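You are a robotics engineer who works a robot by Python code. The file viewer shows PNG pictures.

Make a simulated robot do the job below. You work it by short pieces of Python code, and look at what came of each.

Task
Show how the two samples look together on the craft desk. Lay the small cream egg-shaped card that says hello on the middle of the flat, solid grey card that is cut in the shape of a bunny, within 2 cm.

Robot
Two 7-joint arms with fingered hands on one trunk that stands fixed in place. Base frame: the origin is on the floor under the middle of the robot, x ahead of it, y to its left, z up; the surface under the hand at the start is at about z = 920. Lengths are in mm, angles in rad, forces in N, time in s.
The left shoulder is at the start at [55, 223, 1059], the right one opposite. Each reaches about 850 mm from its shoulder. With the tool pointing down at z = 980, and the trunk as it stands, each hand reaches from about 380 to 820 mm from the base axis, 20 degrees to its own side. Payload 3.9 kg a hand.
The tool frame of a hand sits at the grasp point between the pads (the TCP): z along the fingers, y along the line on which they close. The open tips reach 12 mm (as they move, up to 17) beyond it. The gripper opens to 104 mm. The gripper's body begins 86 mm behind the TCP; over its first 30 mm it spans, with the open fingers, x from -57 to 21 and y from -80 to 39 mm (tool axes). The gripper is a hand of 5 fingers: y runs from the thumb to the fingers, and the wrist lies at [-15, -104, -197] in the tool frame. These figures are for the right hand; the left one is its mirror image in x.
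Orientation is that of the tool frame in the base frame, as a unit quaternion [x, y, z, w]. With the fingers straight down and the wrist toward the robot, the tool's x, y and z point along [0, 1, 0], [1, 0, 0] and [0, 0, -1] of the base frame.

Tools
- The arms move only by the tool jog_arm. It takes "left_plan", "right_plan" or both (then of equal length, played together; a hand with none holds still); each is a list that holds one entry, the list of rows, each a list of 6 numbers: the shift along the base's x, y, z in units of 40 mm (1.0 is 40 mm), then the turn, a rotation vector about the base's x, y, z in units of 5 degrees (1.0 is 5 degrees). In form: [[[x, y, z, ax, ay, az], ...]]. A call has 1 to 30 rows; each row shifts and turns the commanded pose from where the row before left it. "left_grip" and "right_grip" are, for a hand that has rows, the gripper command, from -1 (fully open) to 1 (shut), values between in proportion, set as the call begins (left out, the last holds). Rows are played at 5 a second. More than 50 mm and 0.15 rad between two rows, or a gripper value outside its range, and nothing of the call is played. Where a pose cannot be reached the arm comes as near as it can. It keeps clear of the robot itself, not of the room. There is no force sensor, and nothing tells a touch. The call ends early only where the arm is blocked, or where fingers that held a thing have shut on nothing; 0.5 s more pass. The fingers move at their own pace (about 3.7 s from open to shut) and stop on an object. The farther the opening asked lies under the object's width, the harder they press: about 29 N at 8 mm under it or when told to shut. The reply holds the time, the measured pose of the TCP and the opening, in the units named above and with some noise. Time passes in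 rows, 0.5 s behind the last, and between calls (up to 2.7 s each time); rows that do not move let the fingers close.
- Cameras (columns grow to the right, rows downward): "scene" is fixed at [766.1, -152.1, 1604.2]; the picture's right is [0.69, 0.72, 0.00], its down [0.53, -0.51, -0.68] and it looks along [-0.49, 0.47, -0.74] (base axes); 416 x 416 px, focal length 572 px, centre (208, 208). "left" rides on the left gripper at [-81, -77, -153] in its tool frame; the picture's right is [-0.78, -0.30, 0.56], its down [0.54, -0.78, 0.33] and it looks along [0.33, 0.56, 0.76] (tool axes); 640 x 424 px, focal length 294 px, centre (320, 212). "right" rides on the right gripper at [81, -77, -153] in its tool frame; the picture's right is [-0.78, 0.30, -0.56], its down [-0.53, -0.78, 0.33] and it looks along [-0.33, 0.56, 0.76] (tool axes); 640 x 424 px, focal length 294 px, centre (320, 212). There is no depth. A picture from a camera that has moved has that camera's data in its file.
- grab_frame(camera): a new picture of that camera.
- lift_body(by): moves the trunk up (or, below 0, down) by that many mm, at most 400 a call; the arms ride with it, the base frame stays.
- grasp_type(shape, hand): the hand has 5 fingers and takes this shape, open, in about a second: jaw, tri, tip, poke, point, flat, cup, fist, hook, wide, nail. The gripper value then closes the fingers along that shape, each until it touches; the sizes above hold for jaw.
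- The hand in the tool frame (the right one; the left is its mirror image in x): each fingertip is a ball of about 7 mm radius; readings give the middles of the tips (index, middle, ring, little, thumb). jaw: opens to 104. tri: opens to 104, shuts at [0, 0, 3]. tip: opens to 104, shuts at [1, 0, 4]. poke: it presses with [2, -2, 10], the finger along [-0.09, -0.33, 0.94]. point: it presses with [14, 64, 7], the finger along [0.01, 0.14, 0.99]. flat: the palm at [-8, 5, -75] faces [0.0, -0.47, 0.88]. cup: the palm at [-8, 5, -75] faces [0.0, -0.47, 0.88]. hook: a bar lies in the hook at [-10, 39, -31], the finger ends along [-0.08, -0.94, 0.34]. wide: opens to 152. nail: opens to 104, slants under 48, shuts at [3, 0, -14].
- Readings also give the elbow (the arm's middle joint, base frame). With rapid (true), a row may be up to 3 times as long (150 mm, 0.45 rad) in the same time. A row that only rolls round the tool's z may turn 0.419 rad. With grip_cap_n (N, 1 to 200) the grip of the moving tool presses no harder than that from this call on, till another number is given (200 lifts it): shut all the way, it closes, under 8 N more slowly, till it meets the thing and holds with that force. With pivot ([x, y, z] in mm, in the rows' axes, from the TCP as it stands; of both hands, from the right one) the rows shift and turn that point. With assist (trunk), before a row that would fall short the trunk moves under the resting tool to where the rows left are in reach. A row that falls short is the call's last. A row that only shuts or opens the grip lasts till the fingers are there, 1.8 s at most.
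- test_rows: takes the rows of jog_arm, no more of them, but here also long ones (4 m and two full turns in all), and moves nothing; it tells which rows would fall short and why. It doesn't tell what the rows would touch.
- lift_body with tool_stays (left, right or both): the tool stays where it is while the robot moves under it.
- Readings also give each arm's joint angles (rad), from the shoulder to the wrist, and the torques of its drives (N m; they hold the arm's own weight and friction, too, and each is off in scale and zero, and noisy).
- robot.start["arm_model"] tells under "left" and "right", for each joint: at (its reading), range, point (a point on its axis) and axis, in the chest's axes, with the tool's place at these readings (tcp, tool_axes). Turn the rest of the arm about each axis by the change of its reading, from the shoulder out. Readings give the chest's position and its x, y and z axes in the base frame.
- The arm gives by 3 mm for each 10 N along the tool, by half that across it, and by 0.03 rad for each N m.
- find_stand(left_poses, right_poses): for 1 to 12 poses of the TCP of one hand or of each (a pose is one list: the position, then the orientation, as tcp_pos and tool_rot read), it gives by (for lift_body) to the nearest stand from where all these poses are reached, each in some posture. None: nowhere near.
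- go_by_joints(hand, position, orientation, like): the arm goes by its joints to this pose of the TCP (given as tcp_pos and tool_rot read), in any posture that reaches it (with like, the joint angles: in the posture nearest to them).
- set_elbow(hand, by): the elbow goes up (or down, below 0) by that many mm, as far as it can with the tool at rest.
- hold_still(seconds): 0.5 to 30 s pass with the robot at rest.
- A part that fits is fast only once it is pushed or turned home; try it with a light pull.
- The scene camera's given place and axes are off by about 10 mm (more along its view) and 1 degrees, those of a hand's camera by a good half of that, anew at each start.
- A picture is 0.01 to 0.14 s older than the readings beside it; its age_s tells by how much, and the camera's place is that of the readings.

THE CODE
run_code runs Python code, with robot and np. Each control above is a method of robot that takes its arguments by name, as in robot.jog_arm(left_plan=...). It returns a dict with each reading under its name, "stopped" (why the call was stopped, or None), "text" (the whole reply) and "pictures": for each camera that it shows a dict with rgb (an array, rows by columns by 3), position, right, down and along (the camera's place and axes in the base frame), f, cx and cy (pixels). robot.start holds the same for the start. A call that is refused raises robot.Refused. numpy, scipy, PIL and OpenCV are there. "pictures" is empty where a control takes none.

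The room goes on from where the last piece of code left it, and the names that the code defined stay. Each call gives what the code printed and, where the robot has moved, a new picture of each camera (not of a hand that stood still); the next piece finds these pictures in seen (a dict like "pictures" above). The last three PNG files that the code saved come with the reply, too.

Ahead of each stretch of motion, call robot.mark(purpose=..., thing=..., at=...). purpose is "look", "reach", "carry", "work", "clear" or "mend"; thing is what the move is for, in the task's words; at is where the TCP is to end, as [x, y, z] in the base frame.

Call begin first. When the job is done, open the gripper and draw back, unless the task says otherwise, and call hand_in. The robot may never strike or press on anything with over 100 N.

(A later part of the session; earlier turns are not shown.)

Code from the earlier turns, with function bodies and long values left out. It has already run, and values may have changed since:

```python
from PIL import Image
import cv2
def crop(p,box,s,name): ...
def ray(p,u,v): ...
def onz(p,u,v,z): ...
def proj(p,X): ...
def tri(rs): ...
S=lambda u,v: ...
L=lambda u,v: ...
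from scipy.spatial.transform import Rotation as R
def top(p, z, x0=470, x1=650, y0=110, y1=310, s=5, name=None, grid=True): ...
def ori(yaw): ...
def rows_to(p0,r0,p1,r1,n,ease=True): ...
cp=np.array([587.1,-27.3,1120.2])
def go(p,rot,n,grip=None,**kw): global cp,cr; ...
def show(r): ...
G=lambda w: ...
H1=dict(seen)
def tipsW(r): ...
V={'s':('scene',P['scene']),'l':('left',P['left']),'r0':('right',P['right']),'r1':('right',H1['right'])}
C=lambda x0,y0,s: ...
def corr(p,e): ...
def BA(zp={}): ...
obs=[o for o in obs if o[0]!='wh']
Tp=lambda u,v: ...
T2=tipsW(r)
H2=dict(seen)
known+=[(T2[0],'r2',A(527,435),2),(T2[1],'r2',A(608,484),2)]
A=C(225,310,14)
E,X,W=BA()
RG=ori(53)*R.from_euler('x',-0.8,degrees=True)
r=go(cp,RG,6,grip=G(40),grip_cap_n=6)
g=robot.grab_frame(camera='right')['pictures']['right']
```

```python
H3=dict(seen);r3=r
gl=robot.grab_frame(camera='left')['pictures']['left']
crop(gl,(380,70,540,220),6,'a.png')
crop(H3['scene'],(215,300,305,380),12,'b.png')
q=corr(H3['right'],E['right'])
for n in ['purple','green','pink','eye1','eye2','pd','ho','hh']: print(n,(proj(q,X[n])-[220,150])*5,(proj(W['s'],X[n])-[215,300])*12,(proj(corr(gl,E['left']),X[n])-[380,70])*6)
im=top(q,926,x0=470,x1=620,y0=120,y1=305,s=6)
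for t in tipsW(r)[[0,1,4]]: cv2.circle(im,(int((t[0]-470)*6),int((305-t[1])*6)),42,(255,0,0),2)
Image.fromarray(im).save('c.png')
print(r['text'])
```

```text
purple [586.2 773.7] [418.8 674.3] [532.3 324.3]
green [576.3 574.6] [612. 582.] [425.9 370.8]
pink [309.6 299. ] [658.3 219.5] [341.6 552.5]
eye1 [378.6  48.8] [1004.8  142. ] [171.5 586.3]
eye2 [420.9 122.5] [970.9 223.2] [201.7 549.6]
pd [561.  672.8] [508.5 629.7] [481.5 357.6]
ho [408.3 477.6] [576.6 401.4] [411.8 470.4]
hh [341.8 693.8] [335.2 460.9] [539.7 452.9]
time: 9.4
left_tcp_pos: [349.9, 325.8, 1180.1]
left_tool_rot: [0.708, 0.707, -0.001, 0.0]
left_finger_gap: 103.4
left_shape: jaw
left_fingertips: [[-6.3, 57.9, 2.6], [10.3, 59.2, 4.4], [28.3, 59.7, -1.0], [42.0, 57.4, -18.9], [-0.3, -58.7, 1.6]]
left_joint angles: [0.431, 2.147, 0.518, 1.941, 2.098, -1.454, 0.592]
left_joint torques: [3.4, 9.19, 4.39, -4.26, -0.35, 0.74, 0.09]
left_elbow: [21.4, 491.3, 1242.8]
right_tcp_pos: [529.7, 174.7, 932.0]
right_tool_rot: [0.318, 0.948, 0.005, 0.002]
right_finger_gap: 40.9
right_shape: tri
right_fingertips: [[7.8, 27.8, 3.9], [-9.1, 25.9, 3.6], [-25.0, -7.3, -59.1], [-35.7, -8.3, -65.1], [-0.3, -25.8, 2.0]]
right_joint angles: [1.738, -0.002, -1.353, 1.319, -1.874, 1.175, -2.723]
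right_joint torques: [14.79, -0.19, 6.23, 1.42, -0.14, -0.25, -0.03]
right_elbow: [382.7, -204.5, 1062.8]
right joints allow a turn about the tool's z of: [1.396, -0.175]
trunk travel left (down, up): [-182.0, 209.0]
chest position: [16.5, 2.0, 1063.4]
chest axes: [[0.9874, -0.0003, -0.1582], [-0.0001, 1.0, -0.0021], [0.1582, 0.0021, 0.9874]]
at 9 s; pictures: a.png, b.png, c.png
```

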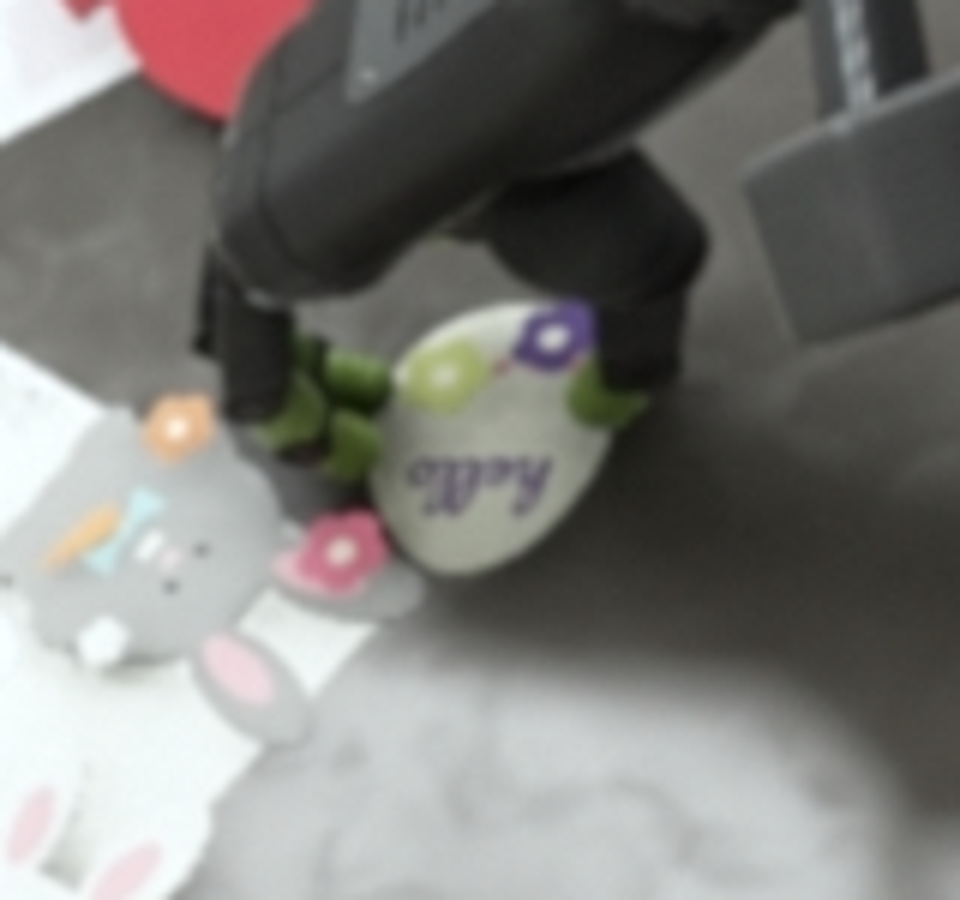

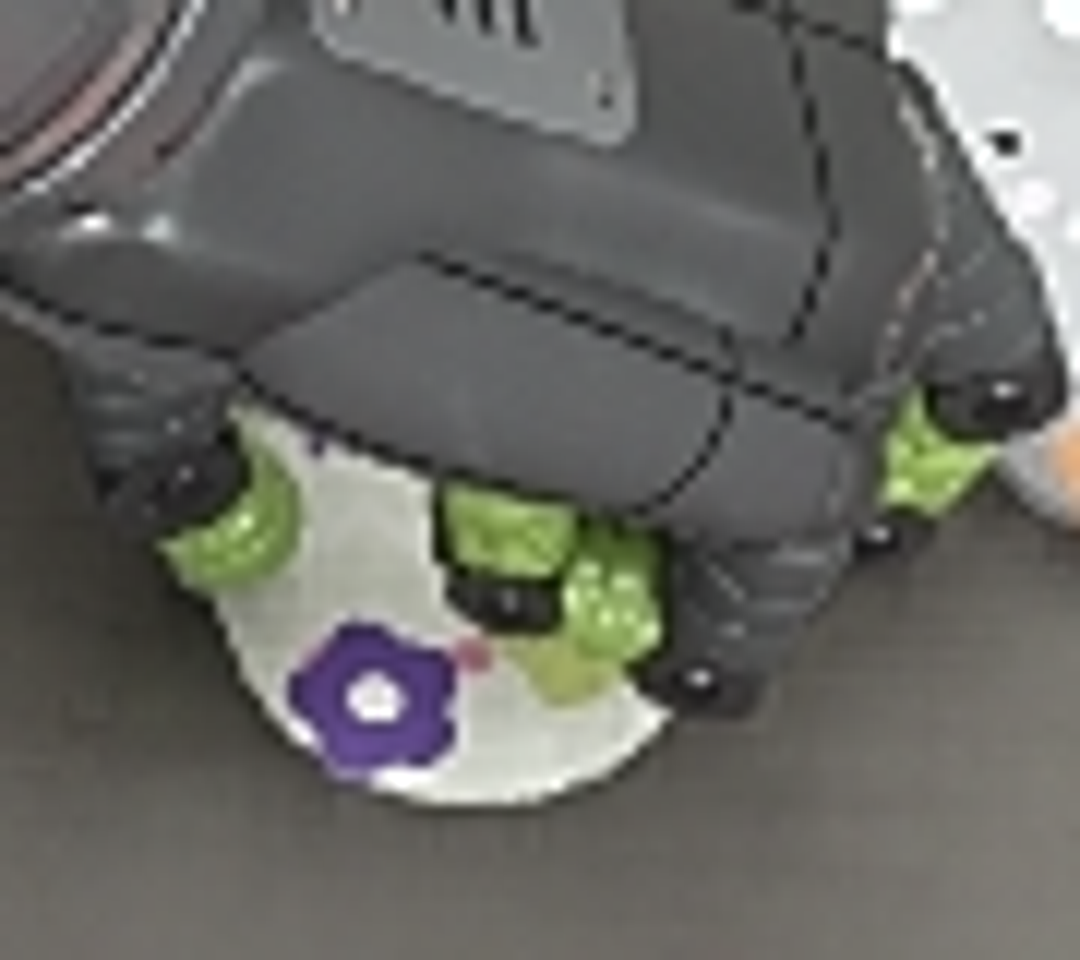

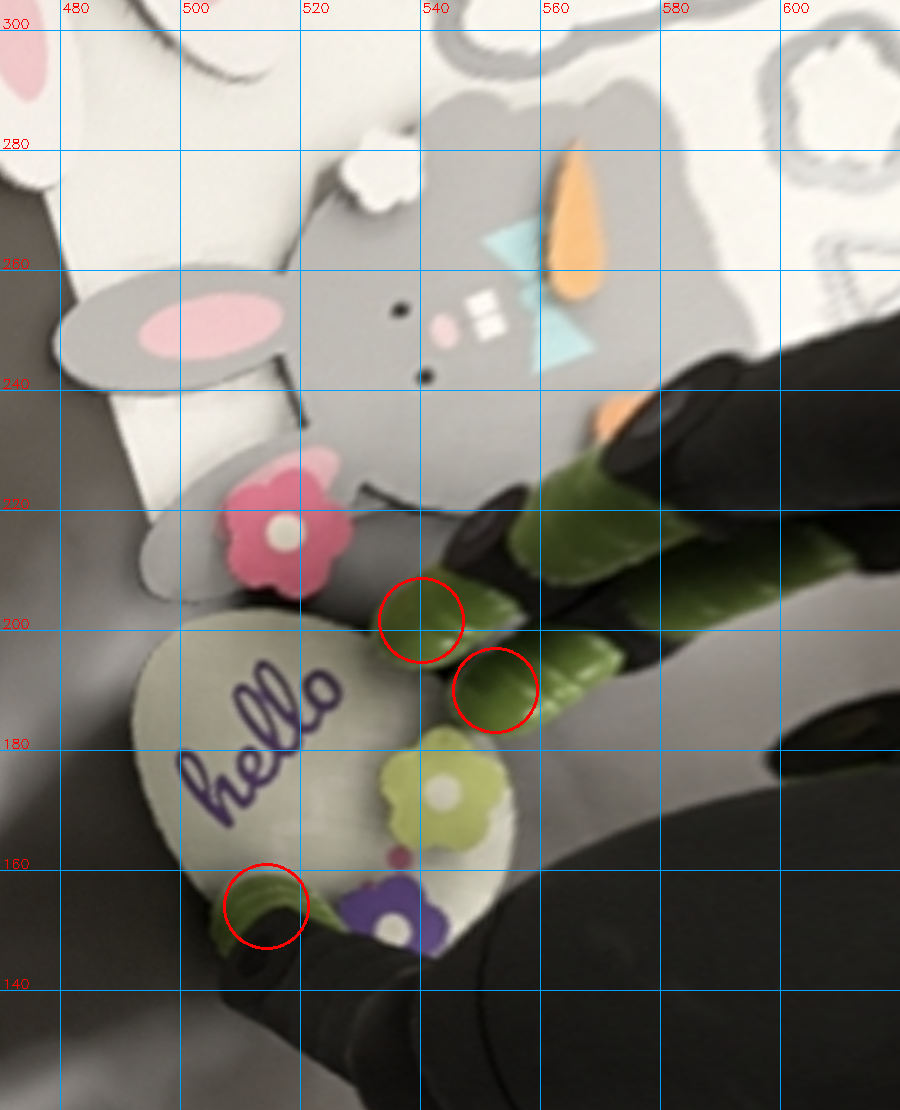

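```python
ql=corr(gl,E['left'])
Ar=C(220,150,5);As=C(215,300,12);Al=C(380,70,6)
for n,(a,b,c) in {'purple':((545,810),(373,700),(551,340)),'pd':((530,710),(473,655),(502,368)),'green':((552,614),None,(445,376)),'pink':((311,305),None,(341,553)),'eye1':((379,51),(1005,141),(170,586))}.items():
    rs=[ray(q,*Ar(a[0]-.5,a[1]-3)),ray(ql,*Al(*c))]+([ray(W['s'],*As(*b))] if b else [])
    print(n,*tri(rs),X[n])
# desk edges
for uv in [(93,345),(82,412),(275,209),(410,213)]: print(onz(W['s'],*uv,920))
for uv in [(215,424),(260,398)]: print(onz(W['r0'],*uv,920))
# average several still frames for a cleaner look
def avg(cam,n=6):
    ps=[robot.grab_frame(camera=cam)['pictures'][cam] for _ in range(n)]
    p=dict(ps[-1]);p['rgb']=np.mean([x['rgb'] for x in ps],0).round().astype(np.uint8);return p
def bright(p,g=.6):
    p=dict(p);p['rgb']=(255*(p['rgb']/255.)**g).astype(np.uint8);return p
crop(bright(avg('right')),(245,205,375,350),8,'a.png')
crop(bright(H2['right']),(235,200,365,365),7,'b.png')
crop(H1['scene'],(228,315,283,375),16,'c.png')
```

```text
purple [536.6 150.5 924.3] [0.2, 0.7, 0.6] [539.6 153.2 930.3]
pd [539.4 162.6 922.2] [0.3, 0.1, 0.2] [541.7 165.5 927.3]
green [546.1 173.5 922.8] [0.1, 0.1] [546.2 177.1 929.3]
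pink [518.6 217.2 924.2] [0.0, 0.0] [517.7 217.2 925.6]
eye1 [538.  255.  924.4] [0.1, 0.3, 0.1] [538.  254.8 924.2]
[380.8  18.5 920. ]
[445.9 -45.7 920. ]
[383.2 381.2 920. ]
[540.5 534.9 920. ]
[485. -80. 920.]
[ 518.5 -116.2  920. ]
at 9 s; pictures: a.png, b.png, c.png
```

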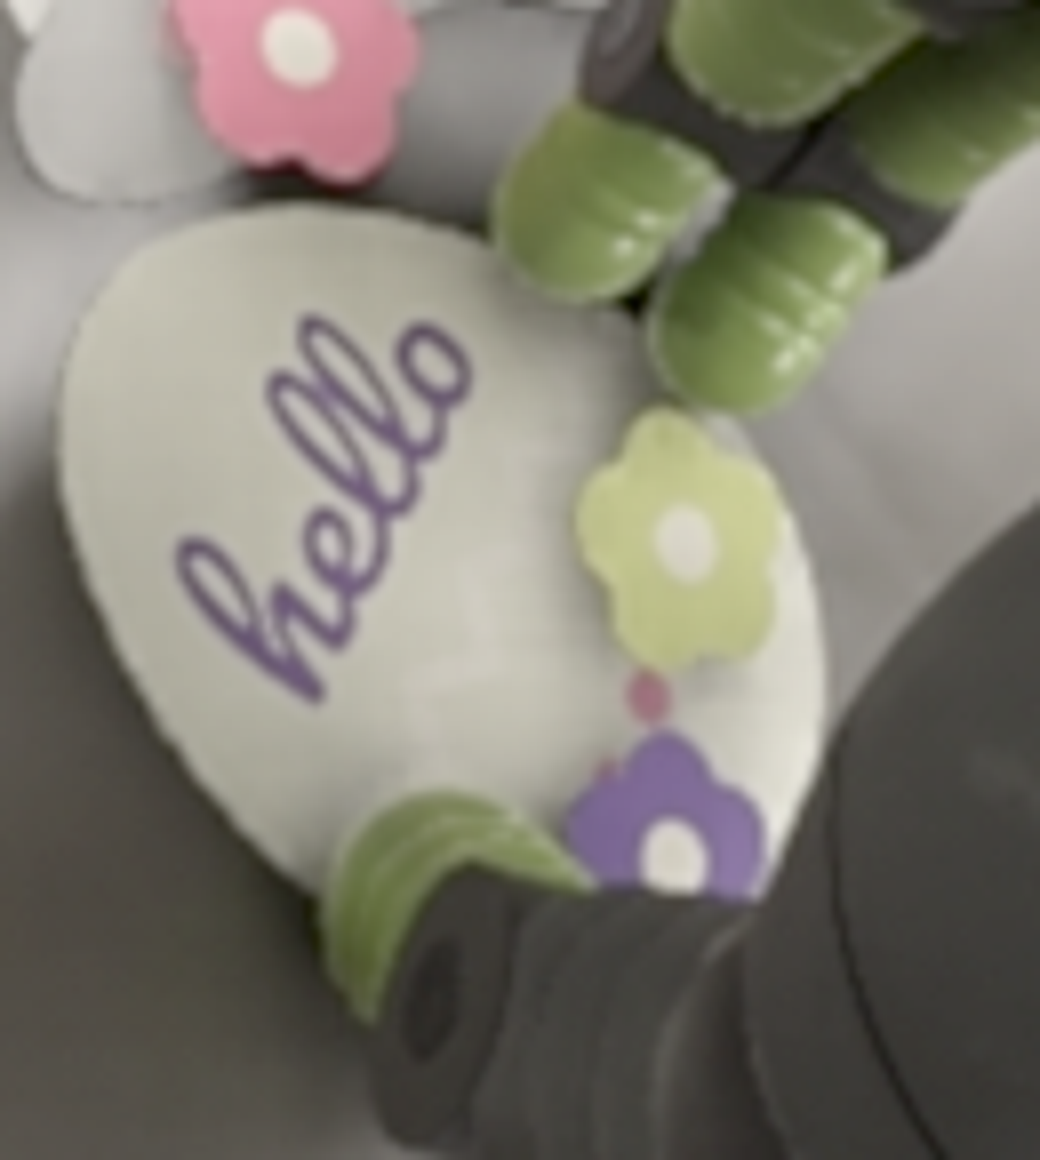

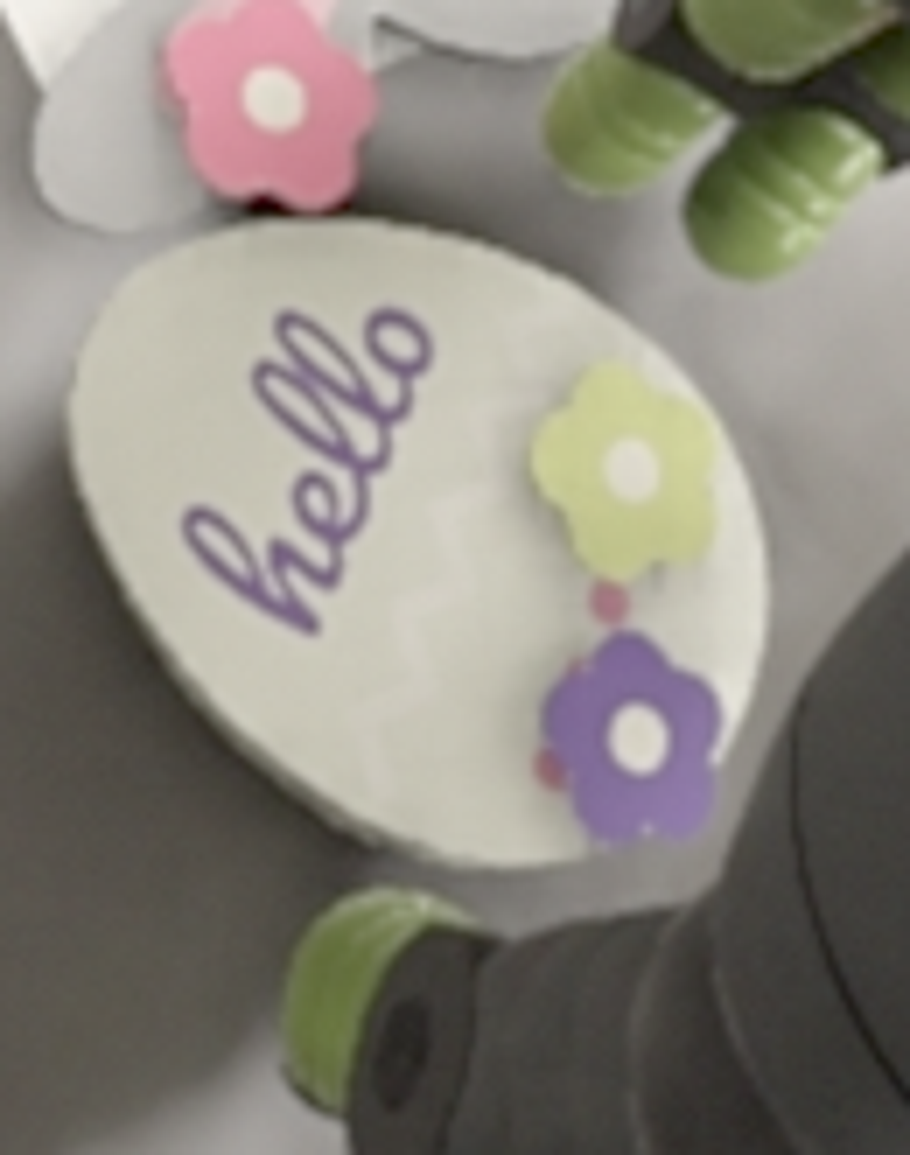

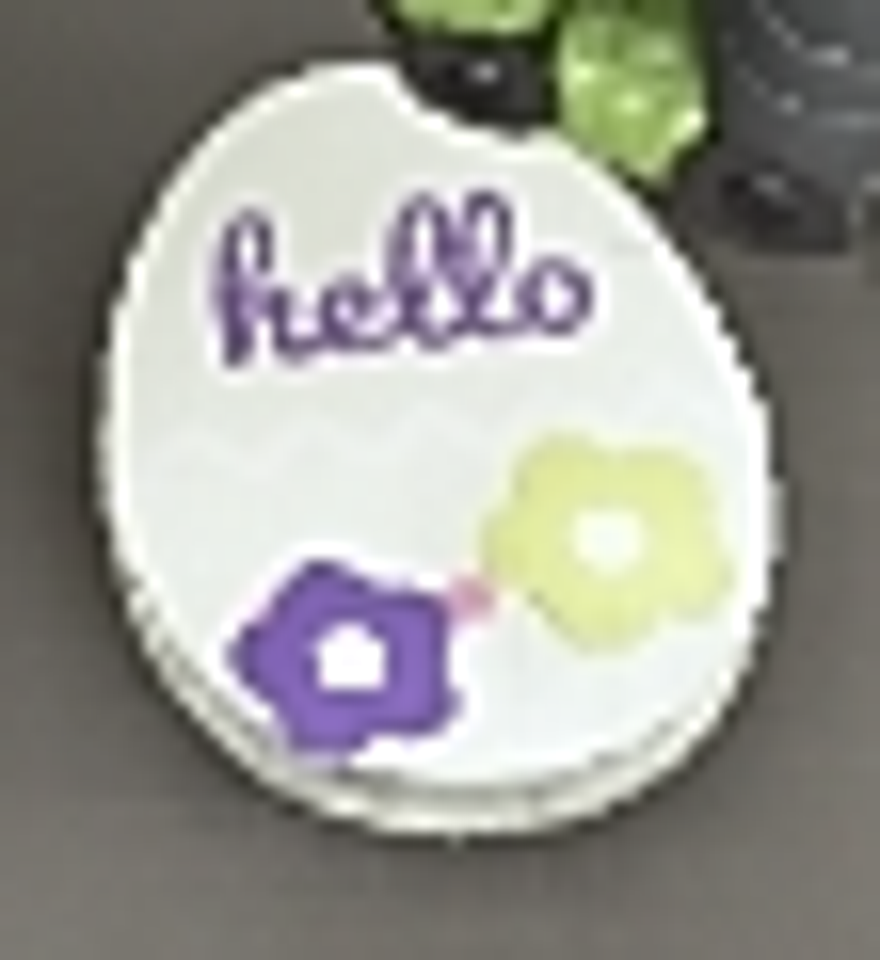

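```python
robot.mark(purpose="mend",thing="small cream egg-shaped card that says hello",at=[528,172,956])
r=go(cp+[-1,-1,26],ori(53),3)
r=robot.grasp_type(shape='nail',hand='right');show(r)
r=go(cp+[0,-1,-10],ori(53),9,grip=G(48),grip_cap_n=200)
print(tipsW(r))
g=avg('right');crop(bright(g),(220,170,420,370),5,'a.png')
gs=avg('scene');crop(gs,(205,290,315,380),9,'b.png')
gl=avg('left');crop(bright(gl),(380,70,540,220),6,'c.png')
```

```text
stopped None
time 10.5
right_tcp_pos [527.8, 173.8, 958.0]
right_tool_rot [0.318, 0.948, 0.001, -0.001]
right_finger_gap 41.0
right_fingertips [[7.8, 27.4, 3.6], [-8.8, 26.6, 3.9], [-24.8, -7.3, -55.8], [-35.3, -8.3, -62.6], [0.2, -27.8, 1.6]]
right_joint torques [17.36, 0.46, 7.49, 1.33, -0.19, -0.64, -0.02]
right_joint angles [1.784, -0.012, -1.325, 1.297, -1.829, 1.22, -2.738]
stopped None
time 11.4
right_tcp_pos [528.1, 174.2, 957.8]
right_tool_rot [0.318, 0.948, 0.001, 0.0]
right_finger_gap 95.7
right_fingertips [[-0.4, 55.6, 3.2], [-8.8, -3.9, -45.1], [-25.5, -6.9, -55.0], [-35.3, -8.3, -62.6], [0.5, -57.3, 1.8]]
right_joint torques [16.74, -0.17, 7.44, 0.99, -0.22, -0.68, -0.03]
right_joint angles [1.784, -0.012, -1.325, 1.293, -1.829, 1.22, -2.74]
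stopped None
time 14.6
right_tcp_pos [529.6, 172.9, 947.5]
right_tool_rot [0.318, 0.948, 0.001, 0.0]
right_finger_gap 48.5
right_fingertips [[1.3, 30.3, -14.3], [-9.7, -4.6, -47.2], [-25.5, -6.9, -55.0], [-36.7, -7.7, -61.8], [1.2, -31.9, -14.8]]
right_joint torques [16.59, -0.62, 7.26, 1.28, -0.25, -0.75, -0.03]
right_joint angles [1.77, -0.01, -1.337, 1.295, -1.84, 1.206, -2.74]
[[ 546.8  197.8  961.9]
 [ 534.5  163.3  994.7]
 [ 545.7  151.9 1002.5]
 [ 554.2  144.5 1009.3]
 [ 509.4  148.1  962.2]]
at 15 s; pictures: scene, right, a.png, b.png, c.png
```

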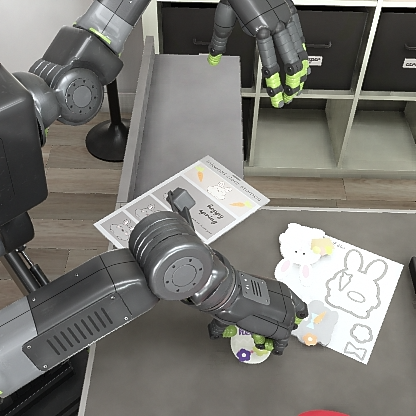

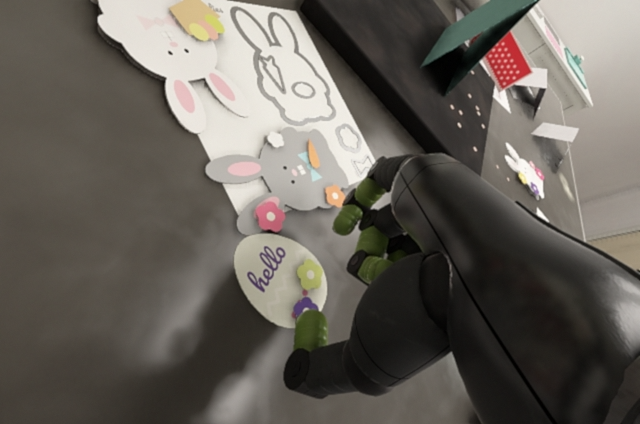

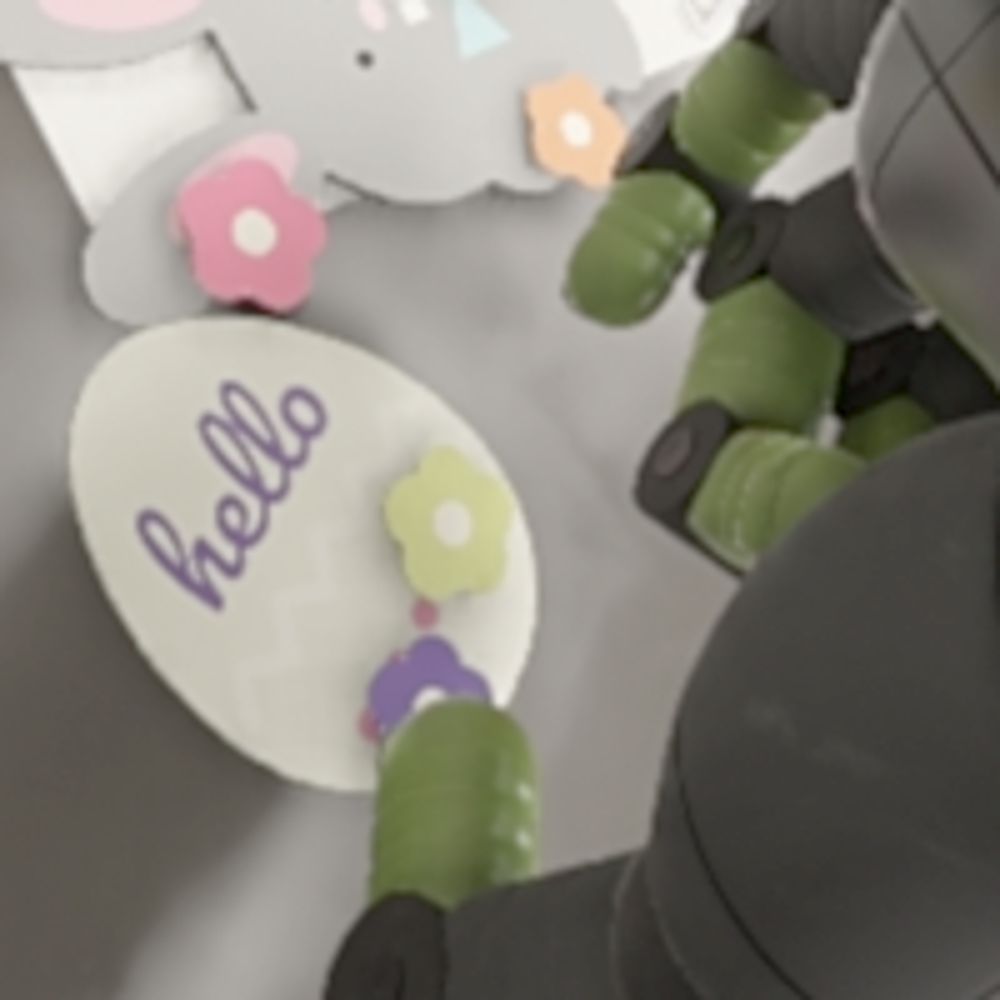

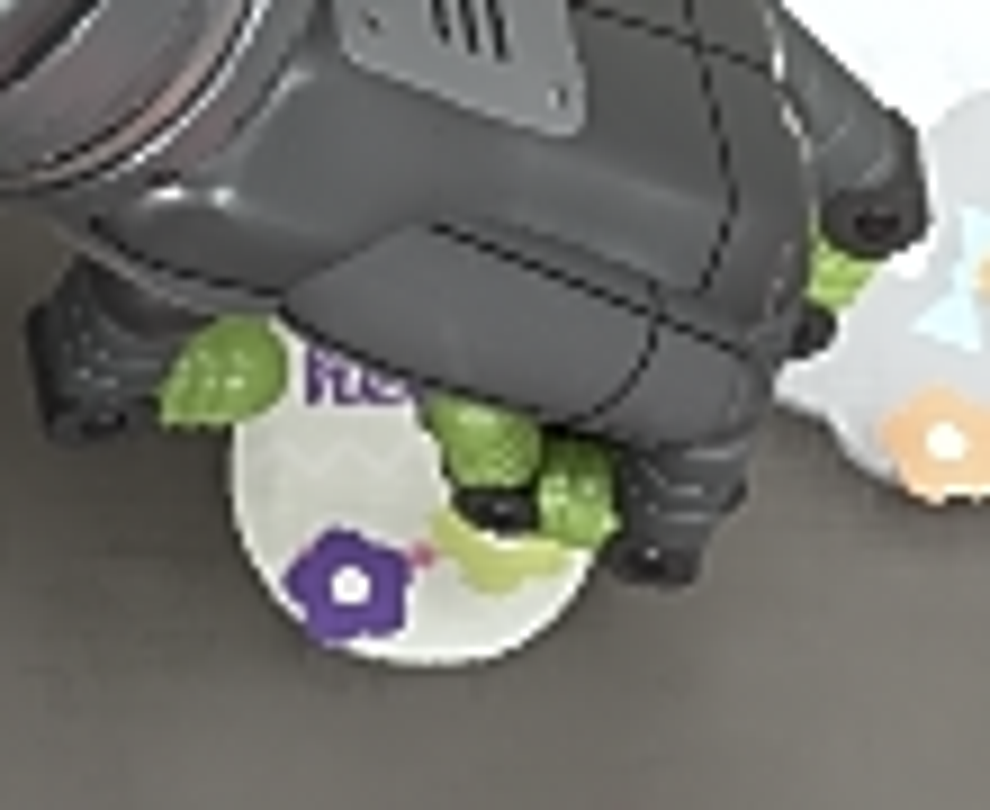

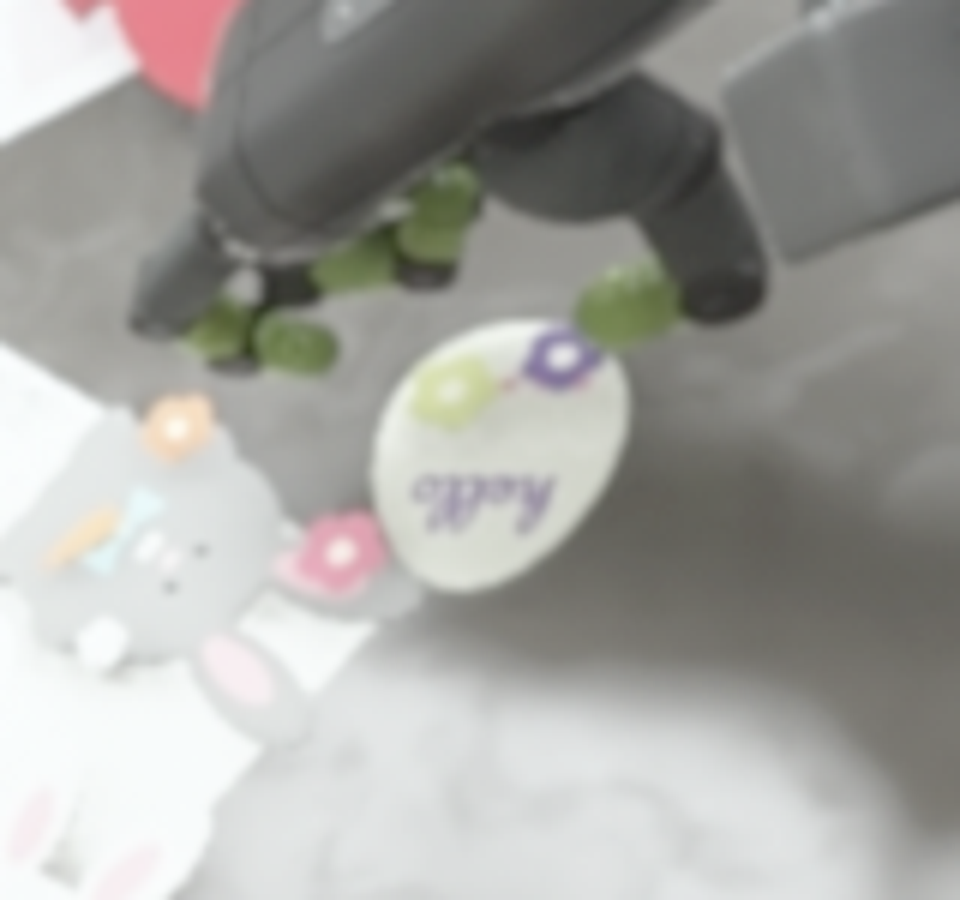

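```python
r4=r;q=corr(g,E['right']);ql=corr(gl,E['left'])
Ar=C(220,170,5);As=C(205,290,9);Al=C(380,70,6)
for n,(a,b,c) in {'purple':(None,(350,585),(563,356)),'pd':((426,614),(423,553),(513,384)),'green':((452,526),None,(452,391)),'ho':((307,412),None,(428,492)),'pink':((256,232),None,(341,553)),'orange':((575,130),(944,441),(177,428)),'eye2':((365,59),None,(202,549))}.items():
    rs=[ray(ql,*Al(*c))]+([ray(W['s'],*As(*b))] if b else [])+([ray(q,*Ar(*a))] if a else [])
    print(n,*tri(rs),X[n])
kw=dict(x0=475,x1=595,y0=125,y1=245,s=8)
top(q,922,name='a.png',**kw);top(ql,922,name='b.png',**kw);top(corr(gs,E['scene']),922,name='c.png',**kw)
```

```text
purple [531.  151.5 924.3] [0.1, 0.1] [539.6 153.2 930.3]
pd [533.9 163.5 922.3] [0.5, 0.4, 0.1] [541.7 165.5 927.3]
green [541.7 174.3 921.9] [0.3, 0.3] [546.2 177.1 929.3]
ho [522.4 192.8 920.8] [0.5, 0.5] [527.  193.1 924.9]
pink [518.  217.2 925.4] [0.1, 0.1] [517.7 217.2 925.6]
orange [576.7 231.1 927.5] [0.4, 0.2, 0.2] [576.9 231.  927.7]
eye2 [541.6 243.4 925.2] [0.2, 0.2] [542.3 243.6 924.2]
at 15 s; pictures: a.png, b.png, c.png
```

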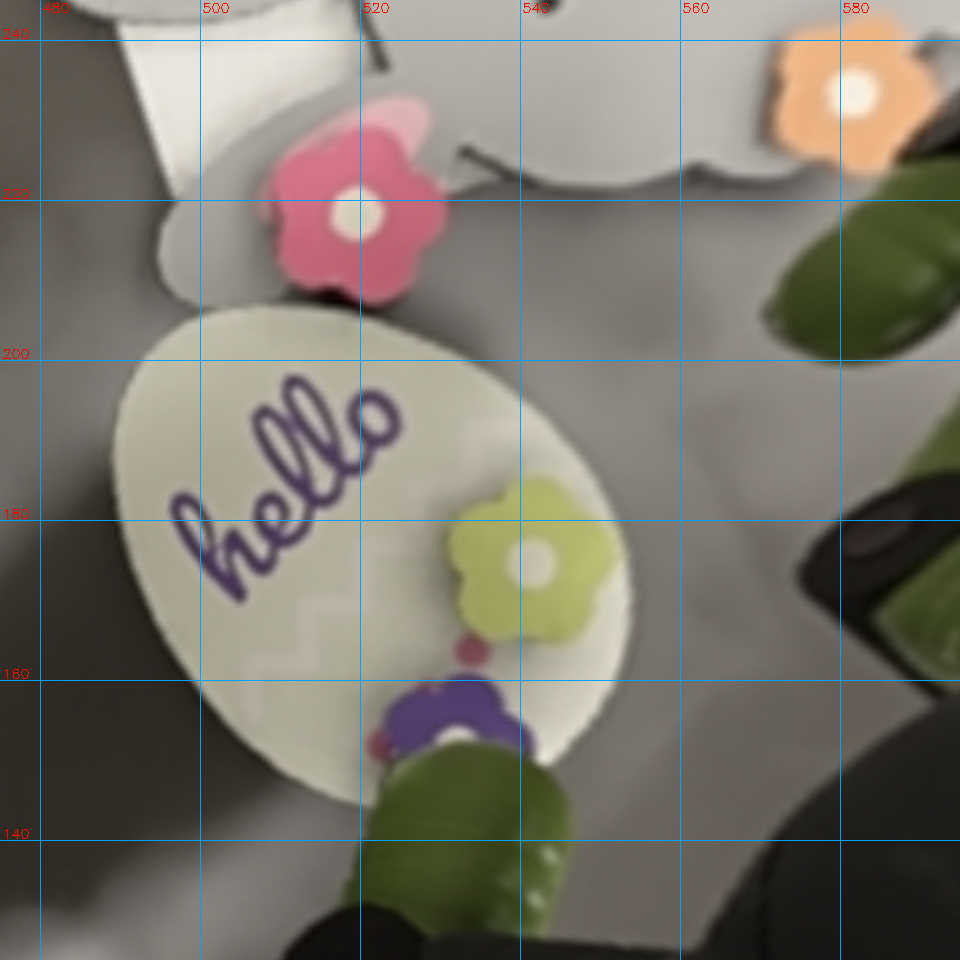

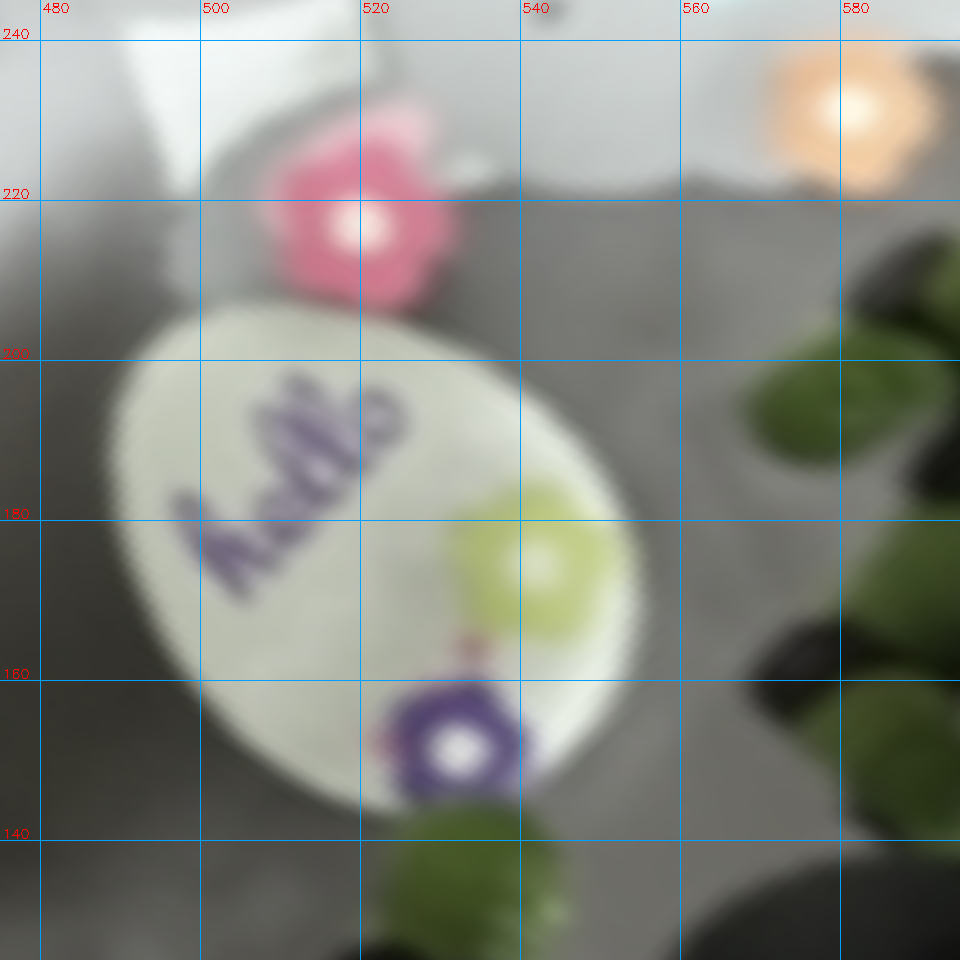

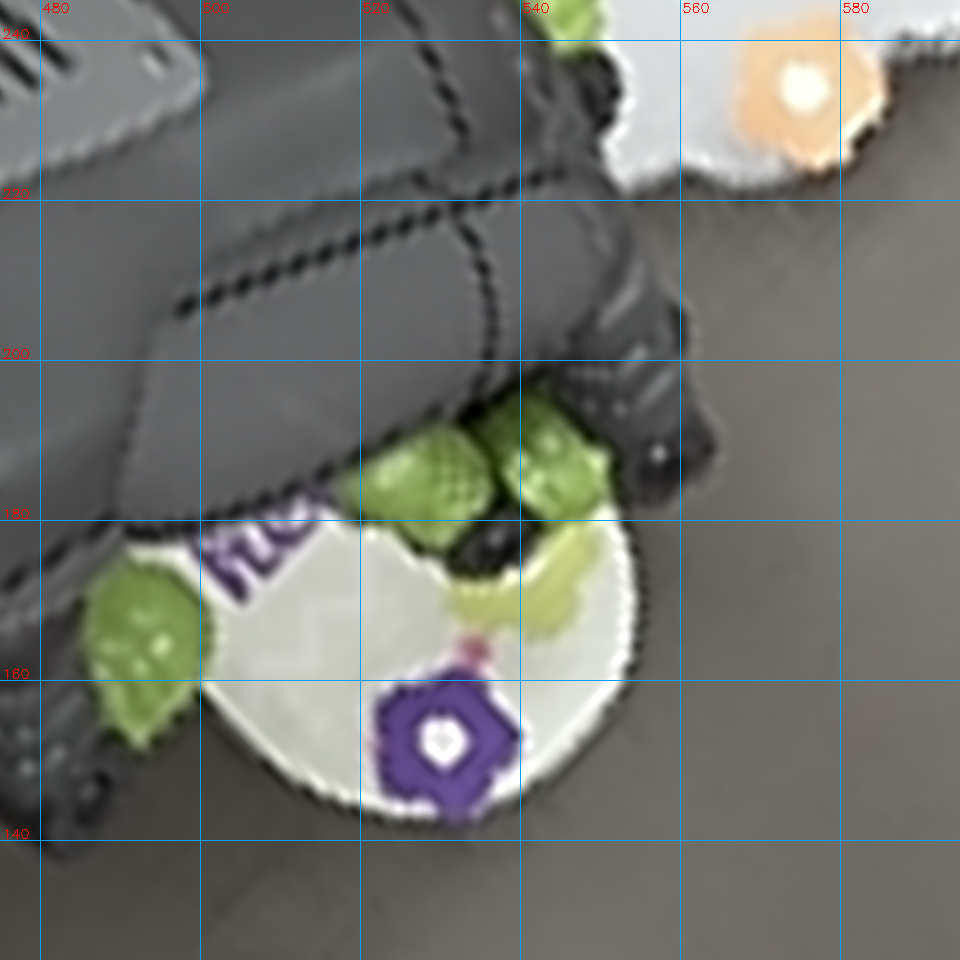

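```python
px=[(112,460),(122,400),(150,348),(200,314),(270,304),(340,309),(420,334),(500,378),(570,444),(615,520),(632,595),(620,675),(585,735),(540,778),(480,806),(420,814),(360,803),(290,772),(220,712),(160,628),(125,540)]
eg=np.array([[475+u/8,245-v/8] for u,v in px],np.float32)
m=cv2.moments(eg);ec=np.array([m['m10'],m['m01']])/m['m00'];ang=.5*np.degrees(np.arctan2(2*m['mu11'],m['mu20']-m['mu02']))
print(ec,ang,cv2.fitEllipse(eg))
yaw=ang+90; u=np.array([np.cos(np.radians(ang)),np.sin(np.radians(ang))]); v=np.array([-u[1],u[0]])
gc=ec+2*u
tg=np.r_[gc,0]-ori(yaw).apply([1.2,-0.8,0]);print(tg)
assert 43<yaw<52
robot.mark(purpose="reach",thing="small cream egg-shaped card that says hello",at=[float(tg[0]),float(tg[1]),918])
r=go([tg[0]+.5,tg[1]+.5,936],ori(yaw),4,grip=G(56))
T=tipsW(r);print(T,(T[[0,4],:2]-ec)@np.array([u,v]).T)
g=avg('right');crop(bright(g),(220,170,420,400),5,'a.png')
gs=avg('scene');crop(gs,(195,290,315,380),9,'b.png')
gl=avg('left');crop(bright(gl),(380,70,540,220),6,'c.png')
```

```text
[521.3 175.8] -43.65523819333007 ((521.23779296875, 175.7454833984375), (54.81644821166992, 72.86901092529297), 46.58406448364258)
[524.1 174.1   0. ]
stopped None
time 15.8
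right_tcp_pos [524.2, 175.1, 936.7]
right_tool_rot [0.372, 0.928, -0.002, -0.001]
right_finger_gap 55.8
right_fingertips [[0.3, 35.4, -8.5], [-9.7, -4.6, -47.2], [-25.5, -6.9, -55.0], [-36.7, -7.7, -61.8], [0.0, -34.9, -9.3]]
right_joint torques [16.85, -0.22, 7.3, 1.11, -0.37, -0.51, 0.02]
right_joint angles [1.77, -0.014, -1.375, 1.349, -1.918, 1.222, -2.555]
[[548.5 200.9 945. ]
 [528.2 165.2 983.9]
 [538.1 152.7 991.7]
 [545.6 144.4 998.5]
 [500.1 149.9 946.2]] [[  2.3  37. ]
 [  2.6 -33.3]]
at 16 s; pictures: scene, right, a.png, b.png, c.png
```

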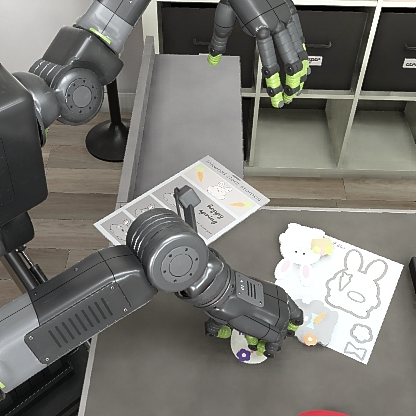

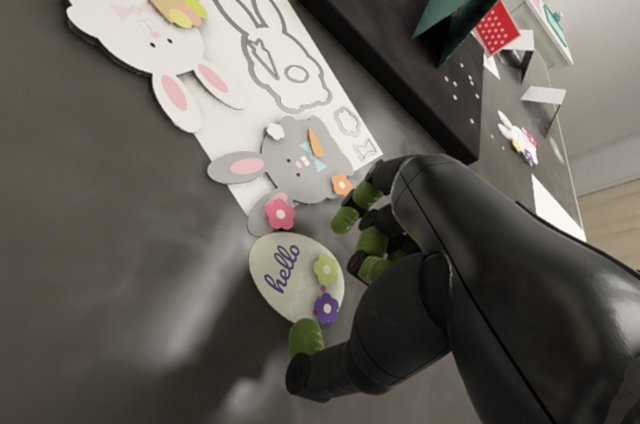

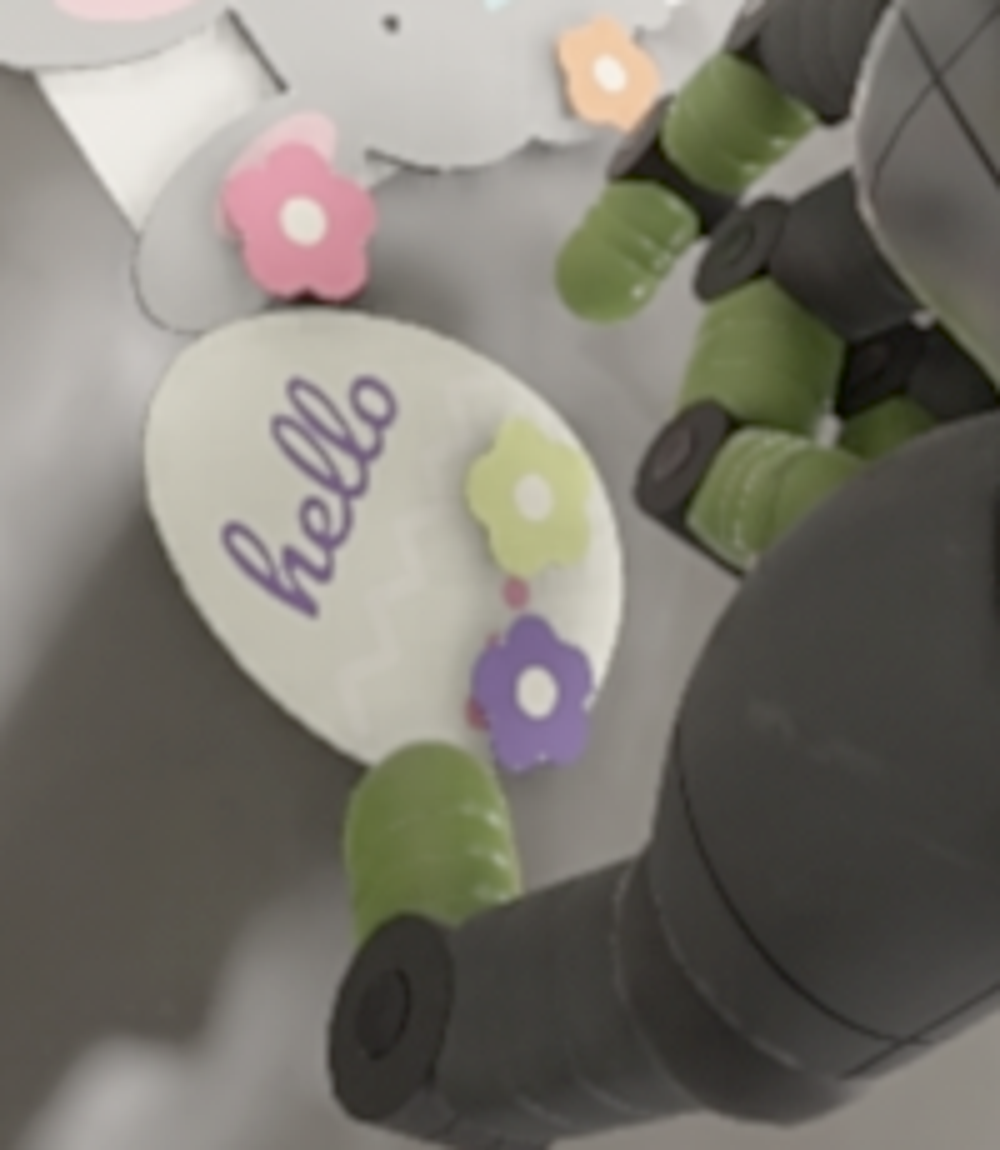

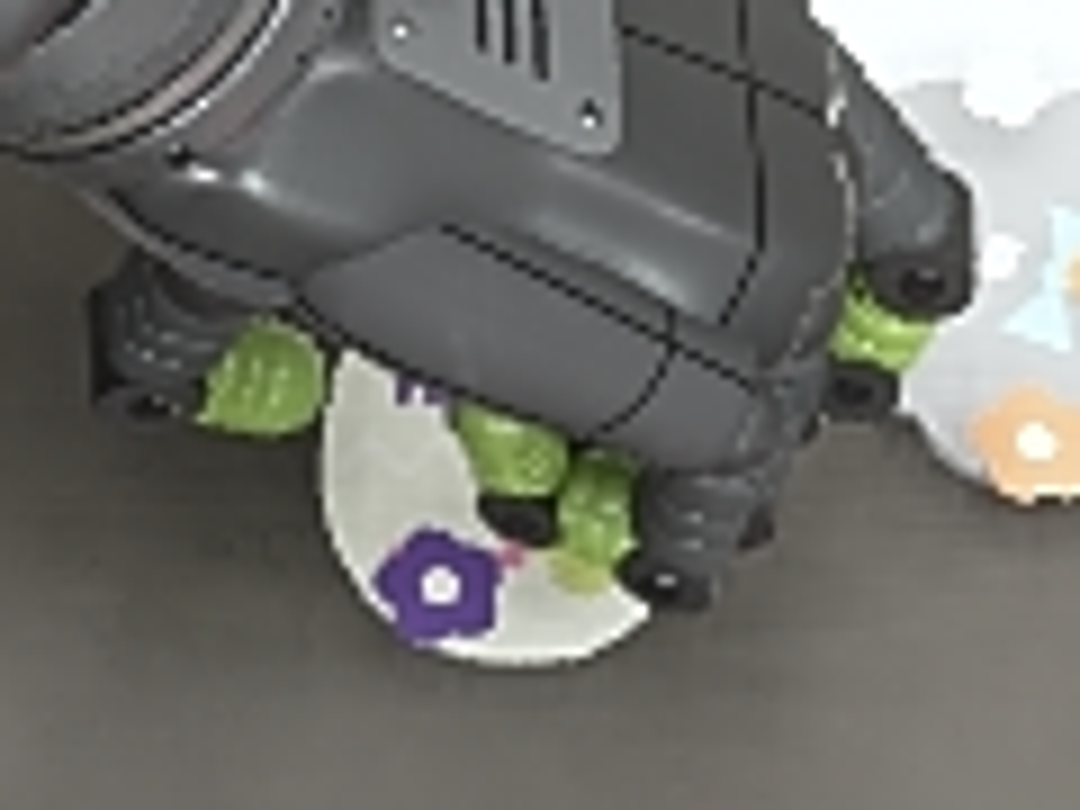

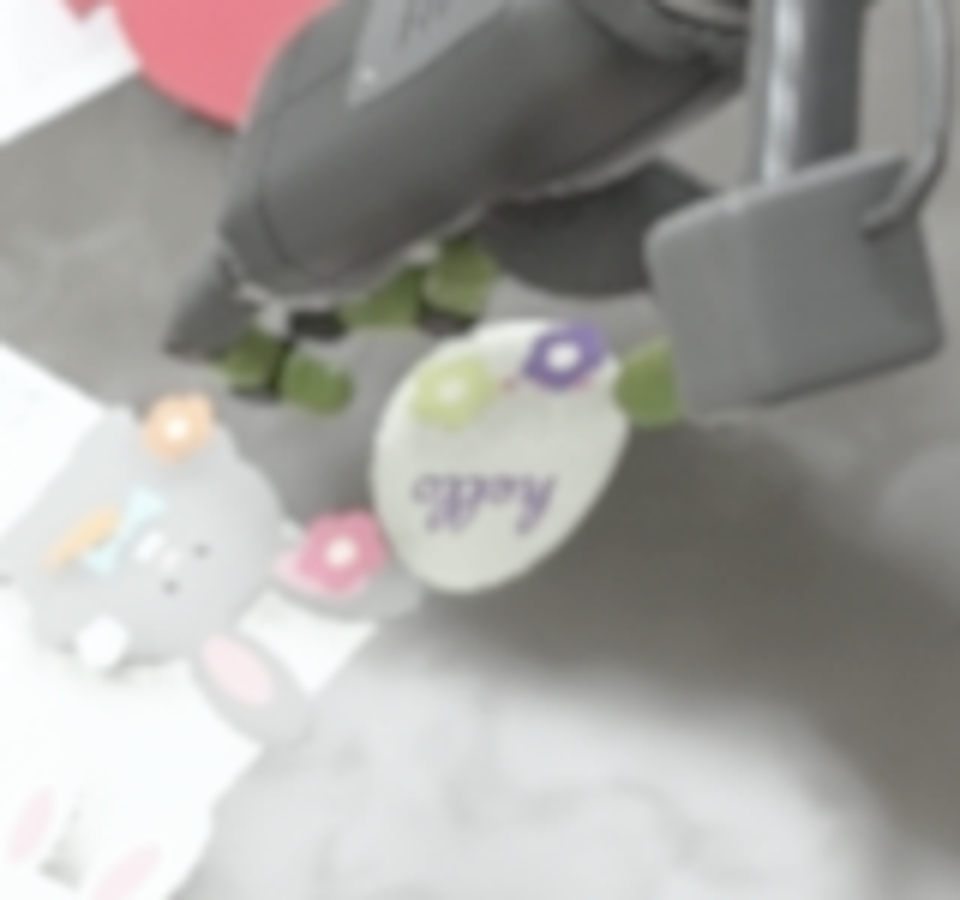

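```python
RG=ori(yaw)*R.from_euler('x',-0.6,degrees=True)
r=go([523.8,174.3,916.5],RG,5,grip=G(51))
def look():
    global g,gs,gl,T
    T=tipsW(r);print(T[[0,4]],(T[[0,4],:2]-ec)@np.array([u,v]).T)
    g=avg('right');crop(bright(g),(230,170,430,400),5,'a.png')
    gs=avg('scene');crop(gs,(195,290,315,380),9,'b.png')
    gl=avg('left');crop(bright(gl),(380,70,540,220),6,'c.png')
look()
```

```text
stopped None
time 17.3
right_tcp_pos [522.6, 174.1, 916.6]
right_tool_rot [0.372, 0.928, 0.003, 0.0]
right_finger_gap 50.8
right_fingertips [[-0.5, 31.3, -12.3], [-9.7, -4.6, -47.2], [-25.5, -6.9, -55.0], [-35.6, -7.6, -61.9], [0.8, -33.4, -13.3]]
right_joint torques [16.55, -0.98, 7.61, 1.25, -0.33, -0.56, -0.02]
right_joint angles [1.738, 0.002, -1.4, 1.377, -1.951, 1.19, -2.534]
[[544.6 196.3 929.1]
 [498.9 150.4 929.7]] [[  2.6  30.9]
 [  1.3 -33.8]]
at 17 s; pictures: scene, right, a.png, b.png, c.png
```

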